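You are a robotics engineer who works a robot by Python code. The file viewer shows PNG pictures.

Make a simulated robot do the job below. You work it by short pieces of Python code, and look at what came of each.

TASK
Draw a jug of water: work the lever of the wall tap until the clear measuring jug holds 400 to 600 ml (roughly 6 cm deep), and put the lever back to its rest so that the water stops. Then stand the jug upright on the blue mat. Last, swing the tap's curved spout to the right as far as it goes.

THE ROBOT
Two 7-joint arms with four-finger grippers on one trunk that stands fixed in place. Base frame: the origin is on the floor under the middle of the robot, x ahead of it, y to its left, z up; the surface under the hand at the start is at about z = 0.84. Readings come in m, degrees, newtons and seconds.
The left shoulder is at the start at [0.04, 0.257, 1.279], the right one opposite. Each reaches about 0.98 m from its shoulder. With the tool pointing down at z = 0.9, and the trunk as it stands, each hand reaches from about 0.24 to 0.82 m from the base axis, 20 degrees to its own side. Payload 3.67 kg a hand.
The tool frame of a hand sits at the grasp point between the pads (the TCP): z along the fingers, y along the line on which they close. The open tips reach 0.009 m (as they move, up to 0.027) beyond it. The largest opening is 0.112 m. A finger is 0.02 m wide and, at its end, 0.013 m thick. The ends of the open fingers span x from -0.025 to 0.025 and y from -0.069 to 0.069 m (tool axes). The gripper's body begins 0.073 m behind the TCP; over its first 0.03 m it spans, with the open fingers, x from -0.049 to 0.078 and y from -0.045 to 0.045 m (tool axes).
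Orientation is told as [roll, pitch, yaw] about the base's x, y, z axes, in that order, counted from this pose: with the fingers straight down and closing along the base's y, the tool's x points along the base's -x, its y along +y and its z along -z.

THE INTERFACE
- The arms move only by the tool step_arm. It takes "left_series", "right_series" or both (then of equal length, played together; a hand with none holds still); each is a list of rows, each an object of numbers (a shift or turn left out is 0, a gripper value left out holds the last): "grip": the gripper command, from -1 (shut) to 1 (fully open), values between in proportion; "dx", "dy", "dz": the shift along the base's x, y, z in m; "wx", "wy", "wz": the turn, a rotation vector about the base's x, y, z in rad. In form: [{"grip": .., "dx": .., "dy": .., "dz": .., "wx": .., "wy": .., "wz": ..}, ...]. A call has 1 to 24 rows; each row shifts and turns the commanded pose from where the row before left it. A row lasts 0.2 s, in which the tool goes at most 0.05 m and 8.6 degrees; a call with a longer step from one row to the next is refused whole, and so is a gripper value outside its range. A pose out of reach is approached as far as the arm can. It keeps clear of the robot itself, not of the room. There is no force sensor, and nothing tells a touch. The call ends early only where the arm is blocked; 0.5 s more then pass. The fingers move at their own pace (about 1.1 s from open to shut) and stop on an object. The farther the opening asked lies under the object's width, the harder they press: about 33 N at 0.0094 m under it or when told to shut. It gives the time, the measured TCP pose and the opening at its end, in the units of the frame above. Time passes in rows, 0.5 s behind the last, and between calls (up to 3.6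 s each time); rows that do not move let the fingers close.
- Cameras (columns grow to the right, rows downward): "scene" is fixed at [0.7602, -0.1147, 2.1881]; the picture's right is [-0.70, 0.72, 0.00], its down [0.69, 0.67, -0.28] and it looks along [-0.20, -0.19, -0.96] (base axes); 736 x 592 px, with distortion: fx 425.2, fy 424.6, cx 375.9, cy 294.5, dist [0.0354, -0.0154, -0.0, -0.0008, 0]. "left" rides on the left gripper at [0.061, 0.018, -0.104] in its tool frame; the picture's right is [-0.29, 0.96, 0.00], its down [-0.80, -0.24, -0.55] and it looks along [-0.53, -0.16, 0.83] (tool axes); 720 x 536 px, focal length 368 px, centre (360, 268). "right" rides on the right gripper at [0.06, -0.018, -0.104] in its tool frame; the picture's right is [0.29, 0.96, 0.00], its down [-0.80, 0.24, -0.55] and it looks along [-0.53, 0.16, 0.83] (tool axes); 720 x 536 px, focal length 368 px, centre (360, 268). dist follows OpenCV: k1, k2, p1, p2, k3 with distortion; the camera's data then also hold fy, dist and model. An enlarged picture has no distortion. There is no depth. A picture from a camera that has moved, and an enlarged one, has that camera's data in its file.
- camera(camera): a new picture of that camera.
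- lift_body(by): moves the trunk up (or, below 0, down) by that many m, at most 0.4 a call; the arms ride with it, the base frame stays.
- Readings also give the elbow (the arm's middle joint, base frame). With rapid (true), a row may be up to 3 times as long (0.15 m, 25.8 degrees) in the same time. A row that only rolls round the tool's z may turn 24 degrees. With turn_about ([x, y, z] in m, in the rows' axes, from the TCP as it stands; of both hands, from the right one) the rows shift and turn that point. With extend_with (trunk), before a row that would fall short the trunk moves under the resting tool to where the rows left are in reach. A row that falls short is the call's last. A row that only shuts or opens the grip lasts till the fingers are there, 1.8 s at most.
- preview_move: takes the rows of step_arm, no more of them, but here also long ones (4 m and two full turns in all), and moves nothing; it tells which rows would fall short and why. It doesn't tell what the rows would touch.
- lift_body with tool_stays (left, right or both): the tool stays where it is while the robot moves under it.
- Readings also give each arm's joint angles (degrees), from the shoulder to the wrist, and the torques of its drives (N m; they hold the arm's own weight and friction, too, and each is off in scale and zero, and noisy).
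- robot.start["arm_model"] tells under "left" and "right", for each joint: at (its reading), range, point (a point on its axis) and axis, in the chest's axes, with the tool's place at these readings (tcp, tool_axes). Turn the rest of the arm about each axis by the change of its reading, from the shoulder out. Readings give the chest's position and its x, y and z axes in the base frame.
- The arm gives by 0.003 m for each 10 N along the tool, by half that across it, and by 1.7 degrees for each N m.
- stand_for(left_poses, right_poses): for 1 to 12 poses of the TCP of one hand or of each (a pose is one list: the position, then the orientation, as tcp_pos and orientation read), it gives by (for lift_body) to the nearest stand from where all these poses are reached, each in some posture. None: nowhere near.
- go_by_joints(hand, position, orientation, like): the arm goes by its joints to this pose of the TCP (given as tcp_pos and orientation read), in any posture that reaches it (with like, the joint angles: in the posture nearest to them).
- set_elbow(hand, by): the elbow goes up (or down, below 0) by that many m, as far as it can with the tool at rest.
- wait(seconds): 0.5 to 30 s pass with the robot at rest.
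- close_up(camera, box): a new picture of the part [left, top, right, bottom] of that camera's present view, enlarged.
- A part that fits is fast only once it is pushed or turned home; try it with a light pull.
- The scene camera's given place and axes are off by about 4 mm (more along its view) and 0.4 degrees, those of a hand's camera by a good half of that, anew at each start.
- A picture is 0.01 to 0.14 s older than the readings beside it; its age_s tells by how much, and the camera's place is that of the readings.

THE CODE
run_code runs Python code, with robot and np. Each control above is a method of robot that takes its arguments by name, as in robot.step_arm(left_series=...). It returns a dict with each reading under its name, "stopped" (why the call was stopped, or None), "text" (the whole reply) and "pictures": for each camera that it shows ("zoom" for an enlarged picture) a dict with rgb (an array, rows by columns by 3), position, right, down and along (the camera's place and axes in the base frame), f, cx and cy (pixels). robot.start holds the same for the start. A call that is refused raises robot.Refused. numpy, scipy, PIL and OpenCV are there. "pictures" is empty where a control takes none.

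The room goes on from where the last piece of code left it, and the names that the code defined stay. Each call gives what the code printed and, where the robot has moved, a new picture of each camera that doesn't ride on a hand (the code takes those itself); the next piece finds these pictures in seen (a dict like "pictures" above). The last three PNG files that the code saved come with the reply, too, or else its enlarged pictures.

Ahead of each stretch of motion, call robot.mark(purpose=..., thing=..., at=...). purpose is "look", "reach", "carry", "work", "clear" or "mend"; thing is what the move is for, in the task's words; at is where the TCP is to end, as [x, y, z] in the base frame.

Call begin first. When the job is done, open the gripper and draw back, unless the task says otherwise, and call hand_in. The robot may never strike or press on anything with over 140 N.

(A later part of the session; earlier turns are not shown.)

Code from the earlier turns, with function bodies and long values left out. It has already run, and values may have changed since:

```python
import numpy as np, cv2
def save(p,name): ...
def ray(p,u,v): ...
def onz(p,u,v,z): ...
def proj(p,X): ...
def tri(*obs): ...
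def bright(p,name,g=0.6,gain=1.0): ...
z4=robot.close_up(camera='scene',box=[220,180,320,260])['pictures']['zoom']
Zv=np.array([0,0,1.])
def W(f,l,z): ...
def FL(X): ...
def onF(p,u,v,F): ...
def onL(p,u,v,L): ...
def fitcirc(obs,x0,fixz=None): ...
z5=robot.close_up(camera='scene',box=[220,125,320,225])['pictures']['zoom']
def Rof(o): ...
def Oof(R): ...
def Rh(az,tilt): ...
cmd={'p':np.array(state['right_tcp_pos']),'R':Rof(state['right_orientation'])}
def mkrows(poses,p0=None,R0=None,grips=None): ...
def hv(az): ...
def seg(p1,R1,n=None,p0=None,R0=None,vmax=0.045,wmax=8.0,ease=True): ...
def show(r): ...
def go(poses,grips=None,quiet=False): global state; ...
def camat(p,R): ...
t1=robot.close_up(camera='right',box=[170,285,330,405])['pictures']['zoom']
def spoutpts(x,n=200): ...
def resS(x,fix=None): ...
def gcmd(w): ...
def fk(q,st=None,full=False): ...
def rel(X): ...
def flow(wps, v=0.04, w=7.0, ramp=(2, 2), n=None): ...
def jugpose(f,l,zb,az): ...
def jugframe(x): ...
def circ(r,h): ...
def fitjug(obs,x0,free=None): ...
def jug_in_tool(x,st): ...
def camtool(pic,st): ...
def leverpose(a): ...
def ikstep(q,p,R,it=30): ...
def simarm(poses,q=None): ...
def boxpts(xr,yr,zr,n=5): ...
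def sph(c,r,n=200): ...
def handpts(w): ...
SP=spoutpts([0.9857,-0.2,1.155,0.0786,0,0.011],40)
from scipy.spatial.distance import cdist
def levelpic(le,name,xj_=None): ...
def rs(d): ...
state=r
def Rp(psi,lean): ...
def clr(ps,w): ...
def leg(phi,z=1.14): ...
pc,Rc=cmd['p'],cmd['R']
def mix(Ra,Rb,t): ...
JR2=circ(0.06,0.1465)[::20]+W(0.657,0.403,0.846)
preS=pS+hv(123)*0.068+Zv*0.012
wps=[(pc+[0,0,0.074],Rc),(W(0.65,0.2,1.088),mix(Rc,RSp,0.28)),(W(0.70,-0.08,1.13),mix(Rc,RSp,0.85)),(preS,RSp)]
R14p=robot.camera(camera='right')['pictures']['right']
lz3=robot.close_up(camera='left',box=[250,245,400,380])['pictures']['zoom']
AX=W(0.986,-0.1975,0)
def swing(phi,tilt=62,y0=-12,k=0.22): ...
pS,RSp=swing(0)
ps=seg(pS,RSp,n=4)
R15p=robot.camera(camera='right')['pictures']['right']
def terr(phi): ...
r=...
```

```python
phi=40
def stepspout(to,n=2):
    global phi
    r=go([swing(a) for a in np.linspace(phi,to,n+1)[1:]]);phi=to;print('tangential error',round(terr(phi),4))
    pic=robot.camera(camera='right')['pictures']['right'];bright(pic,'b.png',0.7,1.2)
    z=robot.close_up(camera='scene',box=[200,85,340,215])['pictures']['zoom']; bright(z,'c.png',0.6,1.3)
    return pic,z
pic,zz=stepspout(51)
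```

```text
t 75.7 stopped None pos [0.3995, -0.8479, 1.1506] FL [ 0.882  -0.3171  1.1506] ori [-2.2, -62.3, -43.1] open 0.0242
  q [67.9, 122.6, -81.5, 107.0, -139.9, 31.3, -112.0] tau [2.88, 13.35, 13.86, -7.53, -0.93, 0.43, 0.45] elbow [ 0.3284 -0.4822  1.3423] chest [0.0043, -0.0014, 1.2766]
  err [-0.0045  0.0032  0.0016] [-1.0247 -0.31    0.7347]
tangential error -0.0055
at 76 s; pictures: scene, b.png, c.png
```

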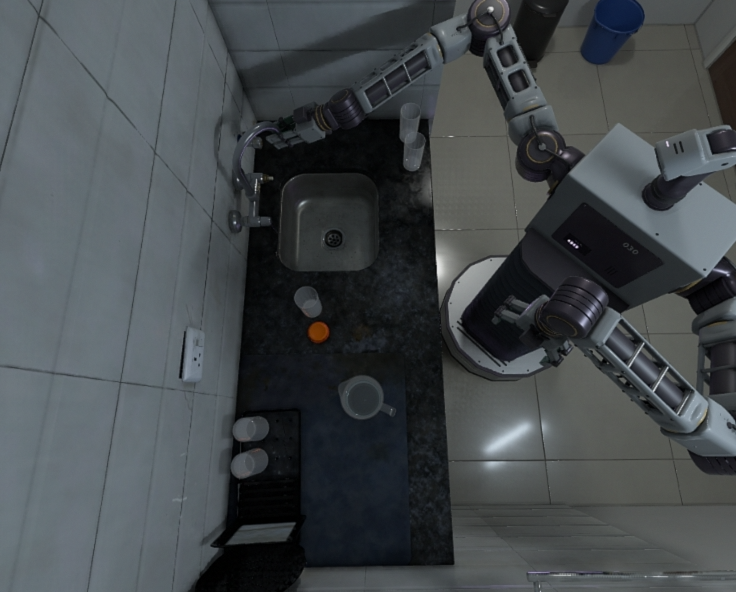

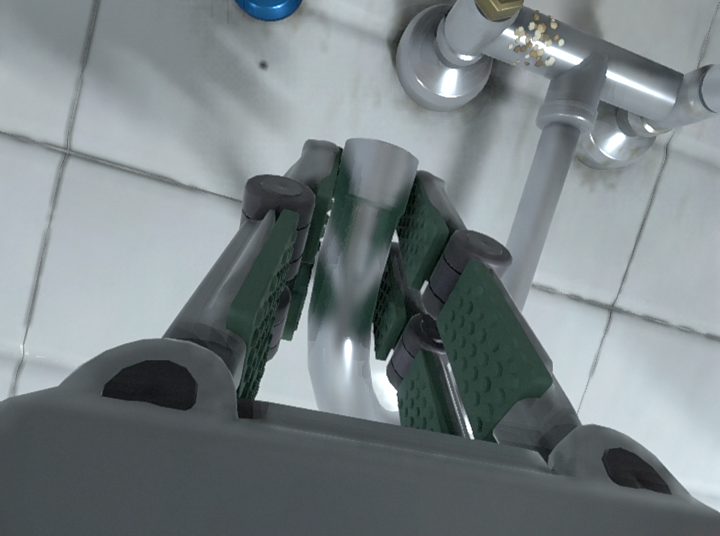

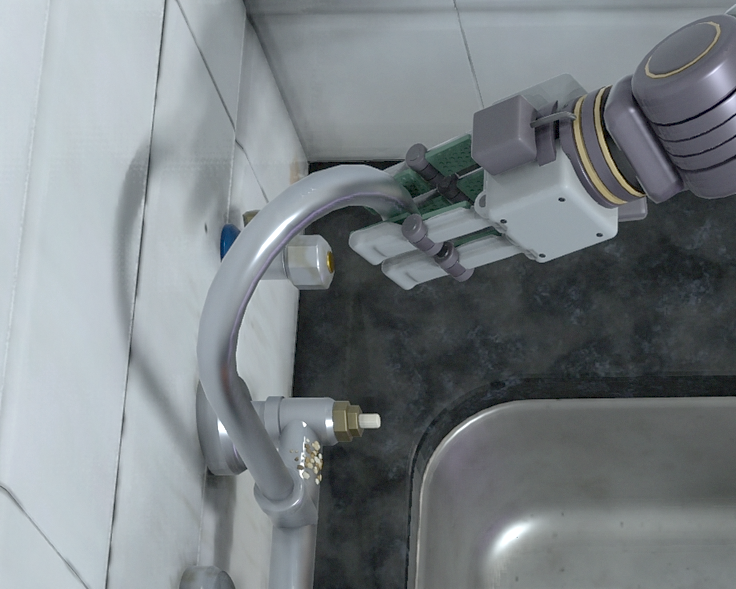

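```python
def actphi():
    d=FL(np.array(state['right_tcp_pos'])-AX);return np.degrees(np.arctan2(-d[1],-d[0]))
print(actphi())
pic,zz=stepspout(56,1);print(actphi())
```

```text
48.99528624211288
t 76.9 stopped None pos [0.4058, -0.8532, 1.1507] FL [ 0.8902 -0.3164  1.1507] ori [-3.2, -62.0, -40.7] open 0.0251
  q [66.1, 121.6, -80.7, 104.7, -137.5, 29.0, -114.8] tau [4.45, 22.61, 14.16, -16.34, -1.87, 2.39, 0.73] elbow [ 0.3318 -0.4789  1.3443] chest [0.0047, 0.0013, 1.2763]
  err [-0.0074  0.0121  0.0017] [-1.501  -0.0605  1.1543]
tangential error -0.0129
51.14528898786302
at 77 s; pictures: scene, b.png, c.png
```

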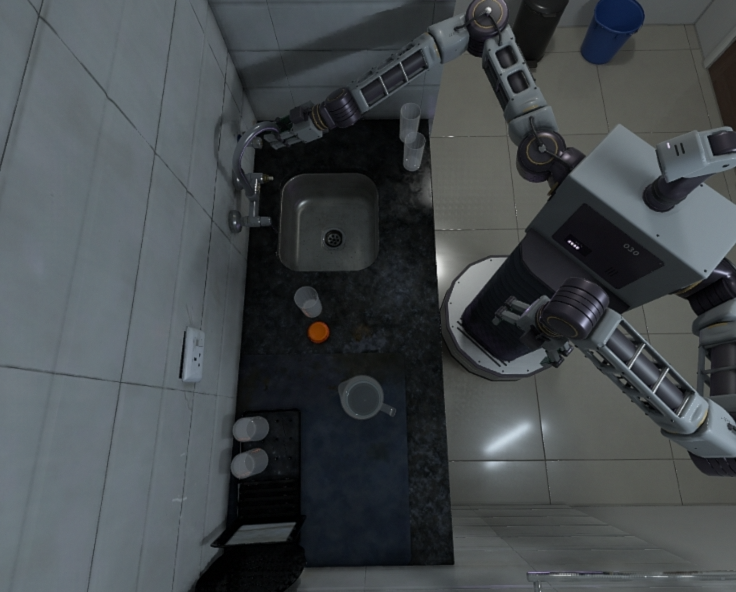

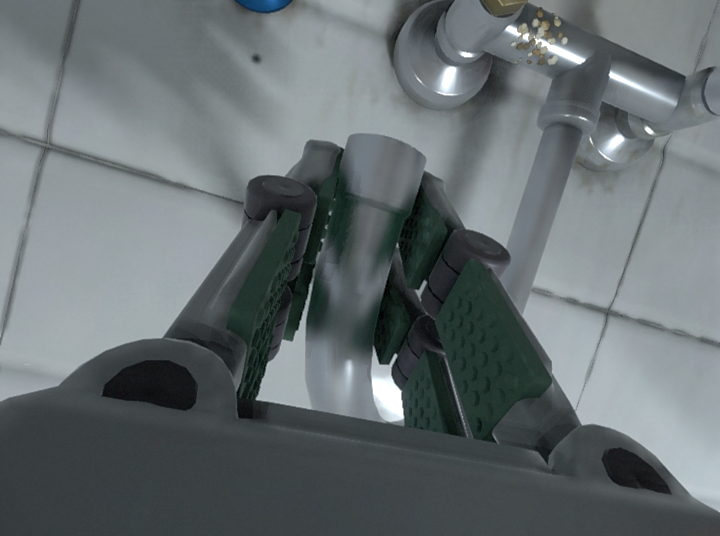

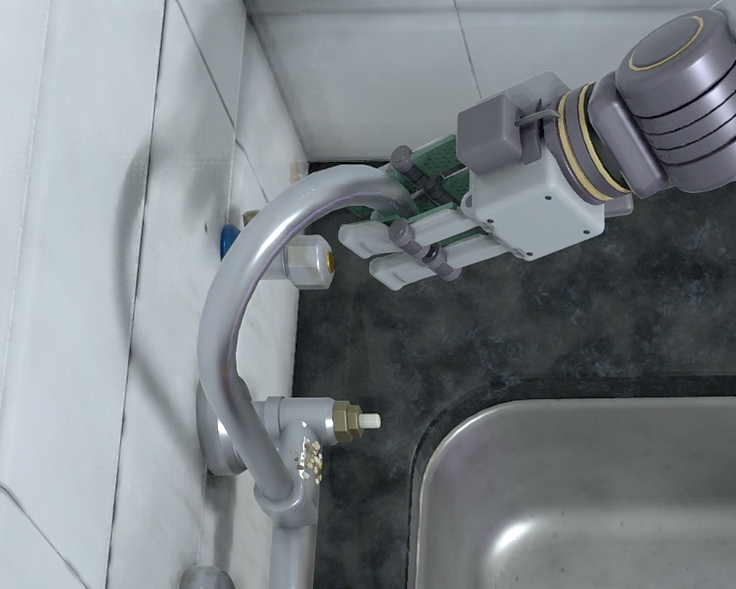

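```python
pc,Rc=cmd['p'],cmd['R']
pE=W(0.765,-0.315,1.175)
robot.mark(purpose='clear',thing="tap's curved spout",at=list(pE))
r=go([(pc,Rc)],grips=[gcmd(0.075)])
ps=flow([(W(0.85,-0.32,1.157),Rc),(pE,Rc)],v=0.04,ramp=(1,1))
r=go(ps,grips=[None,None]+[1]*(len(ps)-2))
zf=robot.close_up(camera='scene',box=[200,85,340,215])['pictures']['zoom']; bright(zf,'a.png',0.6,1.3)
z11b=robot.close_up(camera='scene',box=[220,180,320,260])['pictures']['zoom']; bright(z11b,'b.png',0.55,1.3)
lz4=robot.close_up(camera='left',box=[265,250,385,370])['pictures']['zoom'];bright(lz4,'c.png',0.7,1.2)
def gray(p): return cv2.GaussianBlur(np.asarray(p['rgb']).astype(np.float32).mean(2),(0,0),1.5)
print('spout shift px',cv2.phaseCorrelate(gray(zz)[155:300,230:345],gray(zf)[155:300,230:345]))
print('lever shift px',cv2.phaseCorrelate(gray(z4)[335:405,350:420],gray(z11b)[335:405,350:420]))
```

```text
t 78.0 stopped None pos [0.4009, -0.8654, 1.1519] FL [ 0.8954 -0.3285  1.1519] ori [0.0, -62.1, -44.8] open 0.0747
  q [67.7, 121.5, -81.4, 103.4, -136.2, 28.9, -115.4] tau [1.98, 10.22, 12.82, -1.62, -0.7, -0.66, -0.14] elbow [ 0.3318 -0.4755  1.3423] chest [0.0046, -0.0032, 1.2783]
  err [-0.0022  0.      0.0029] [ 0.0005 -0.1    -0.12  ]
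t 80.1 stopped None pos [0.3183, -0.7616, 1.1787] FL [ 0.7636 -0.3135  1.1787] ori [-0.1, -62.1, -44.8] open 0.1116
  q [70.5, 141.2, -82.1, 128.1, -139.1, 33.1, -110.3] tau [-3.06, 7.52, 11.8, -1.43, -0.81, -0.41, -0.12] elbow [ 0.2152 -0.4955  1.3665] chest [0.0026, -0.002, 1.277]
  err [-0.0014  0.0015  0.0037] [-0.0464 -0.1002 -0.2083]
spout shift px ((-0.06743644251157122, 0.007251960283525705), 0.921949340502421)
lever shift px ((-0.14287968008105878, 0.0014490259775925551), 0.9367054511367539)
at 80 s; pictures: scene, a.png, b.png, c.png
```

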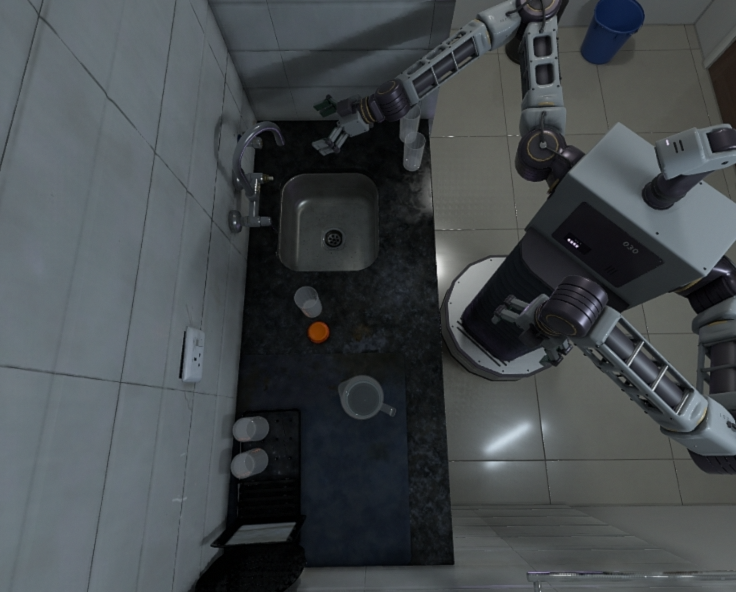

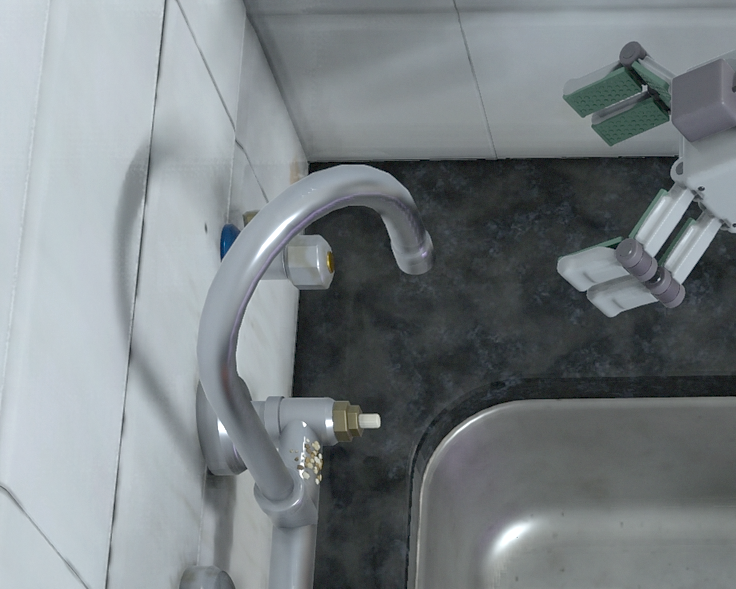

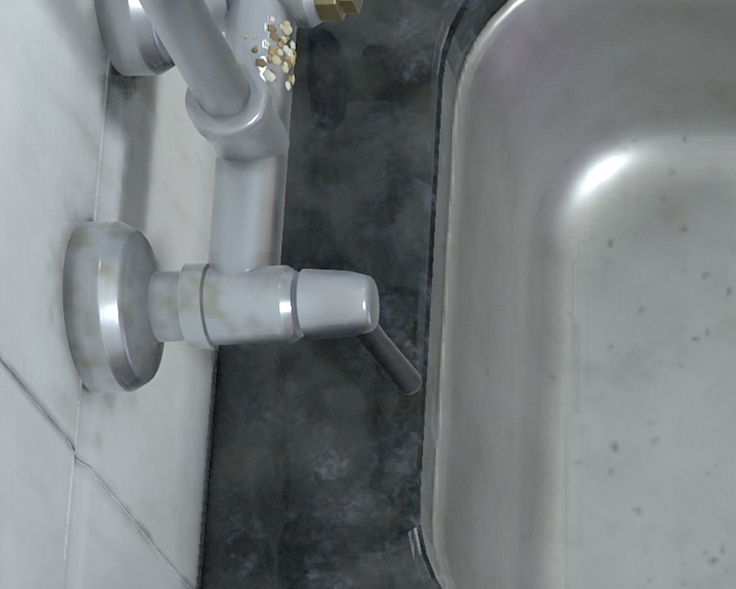

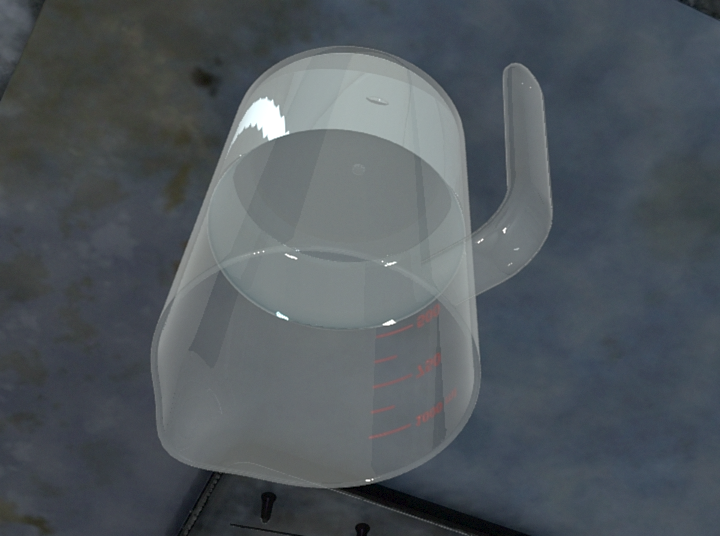

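Request:
hand_in()

```text
Handed in.
```

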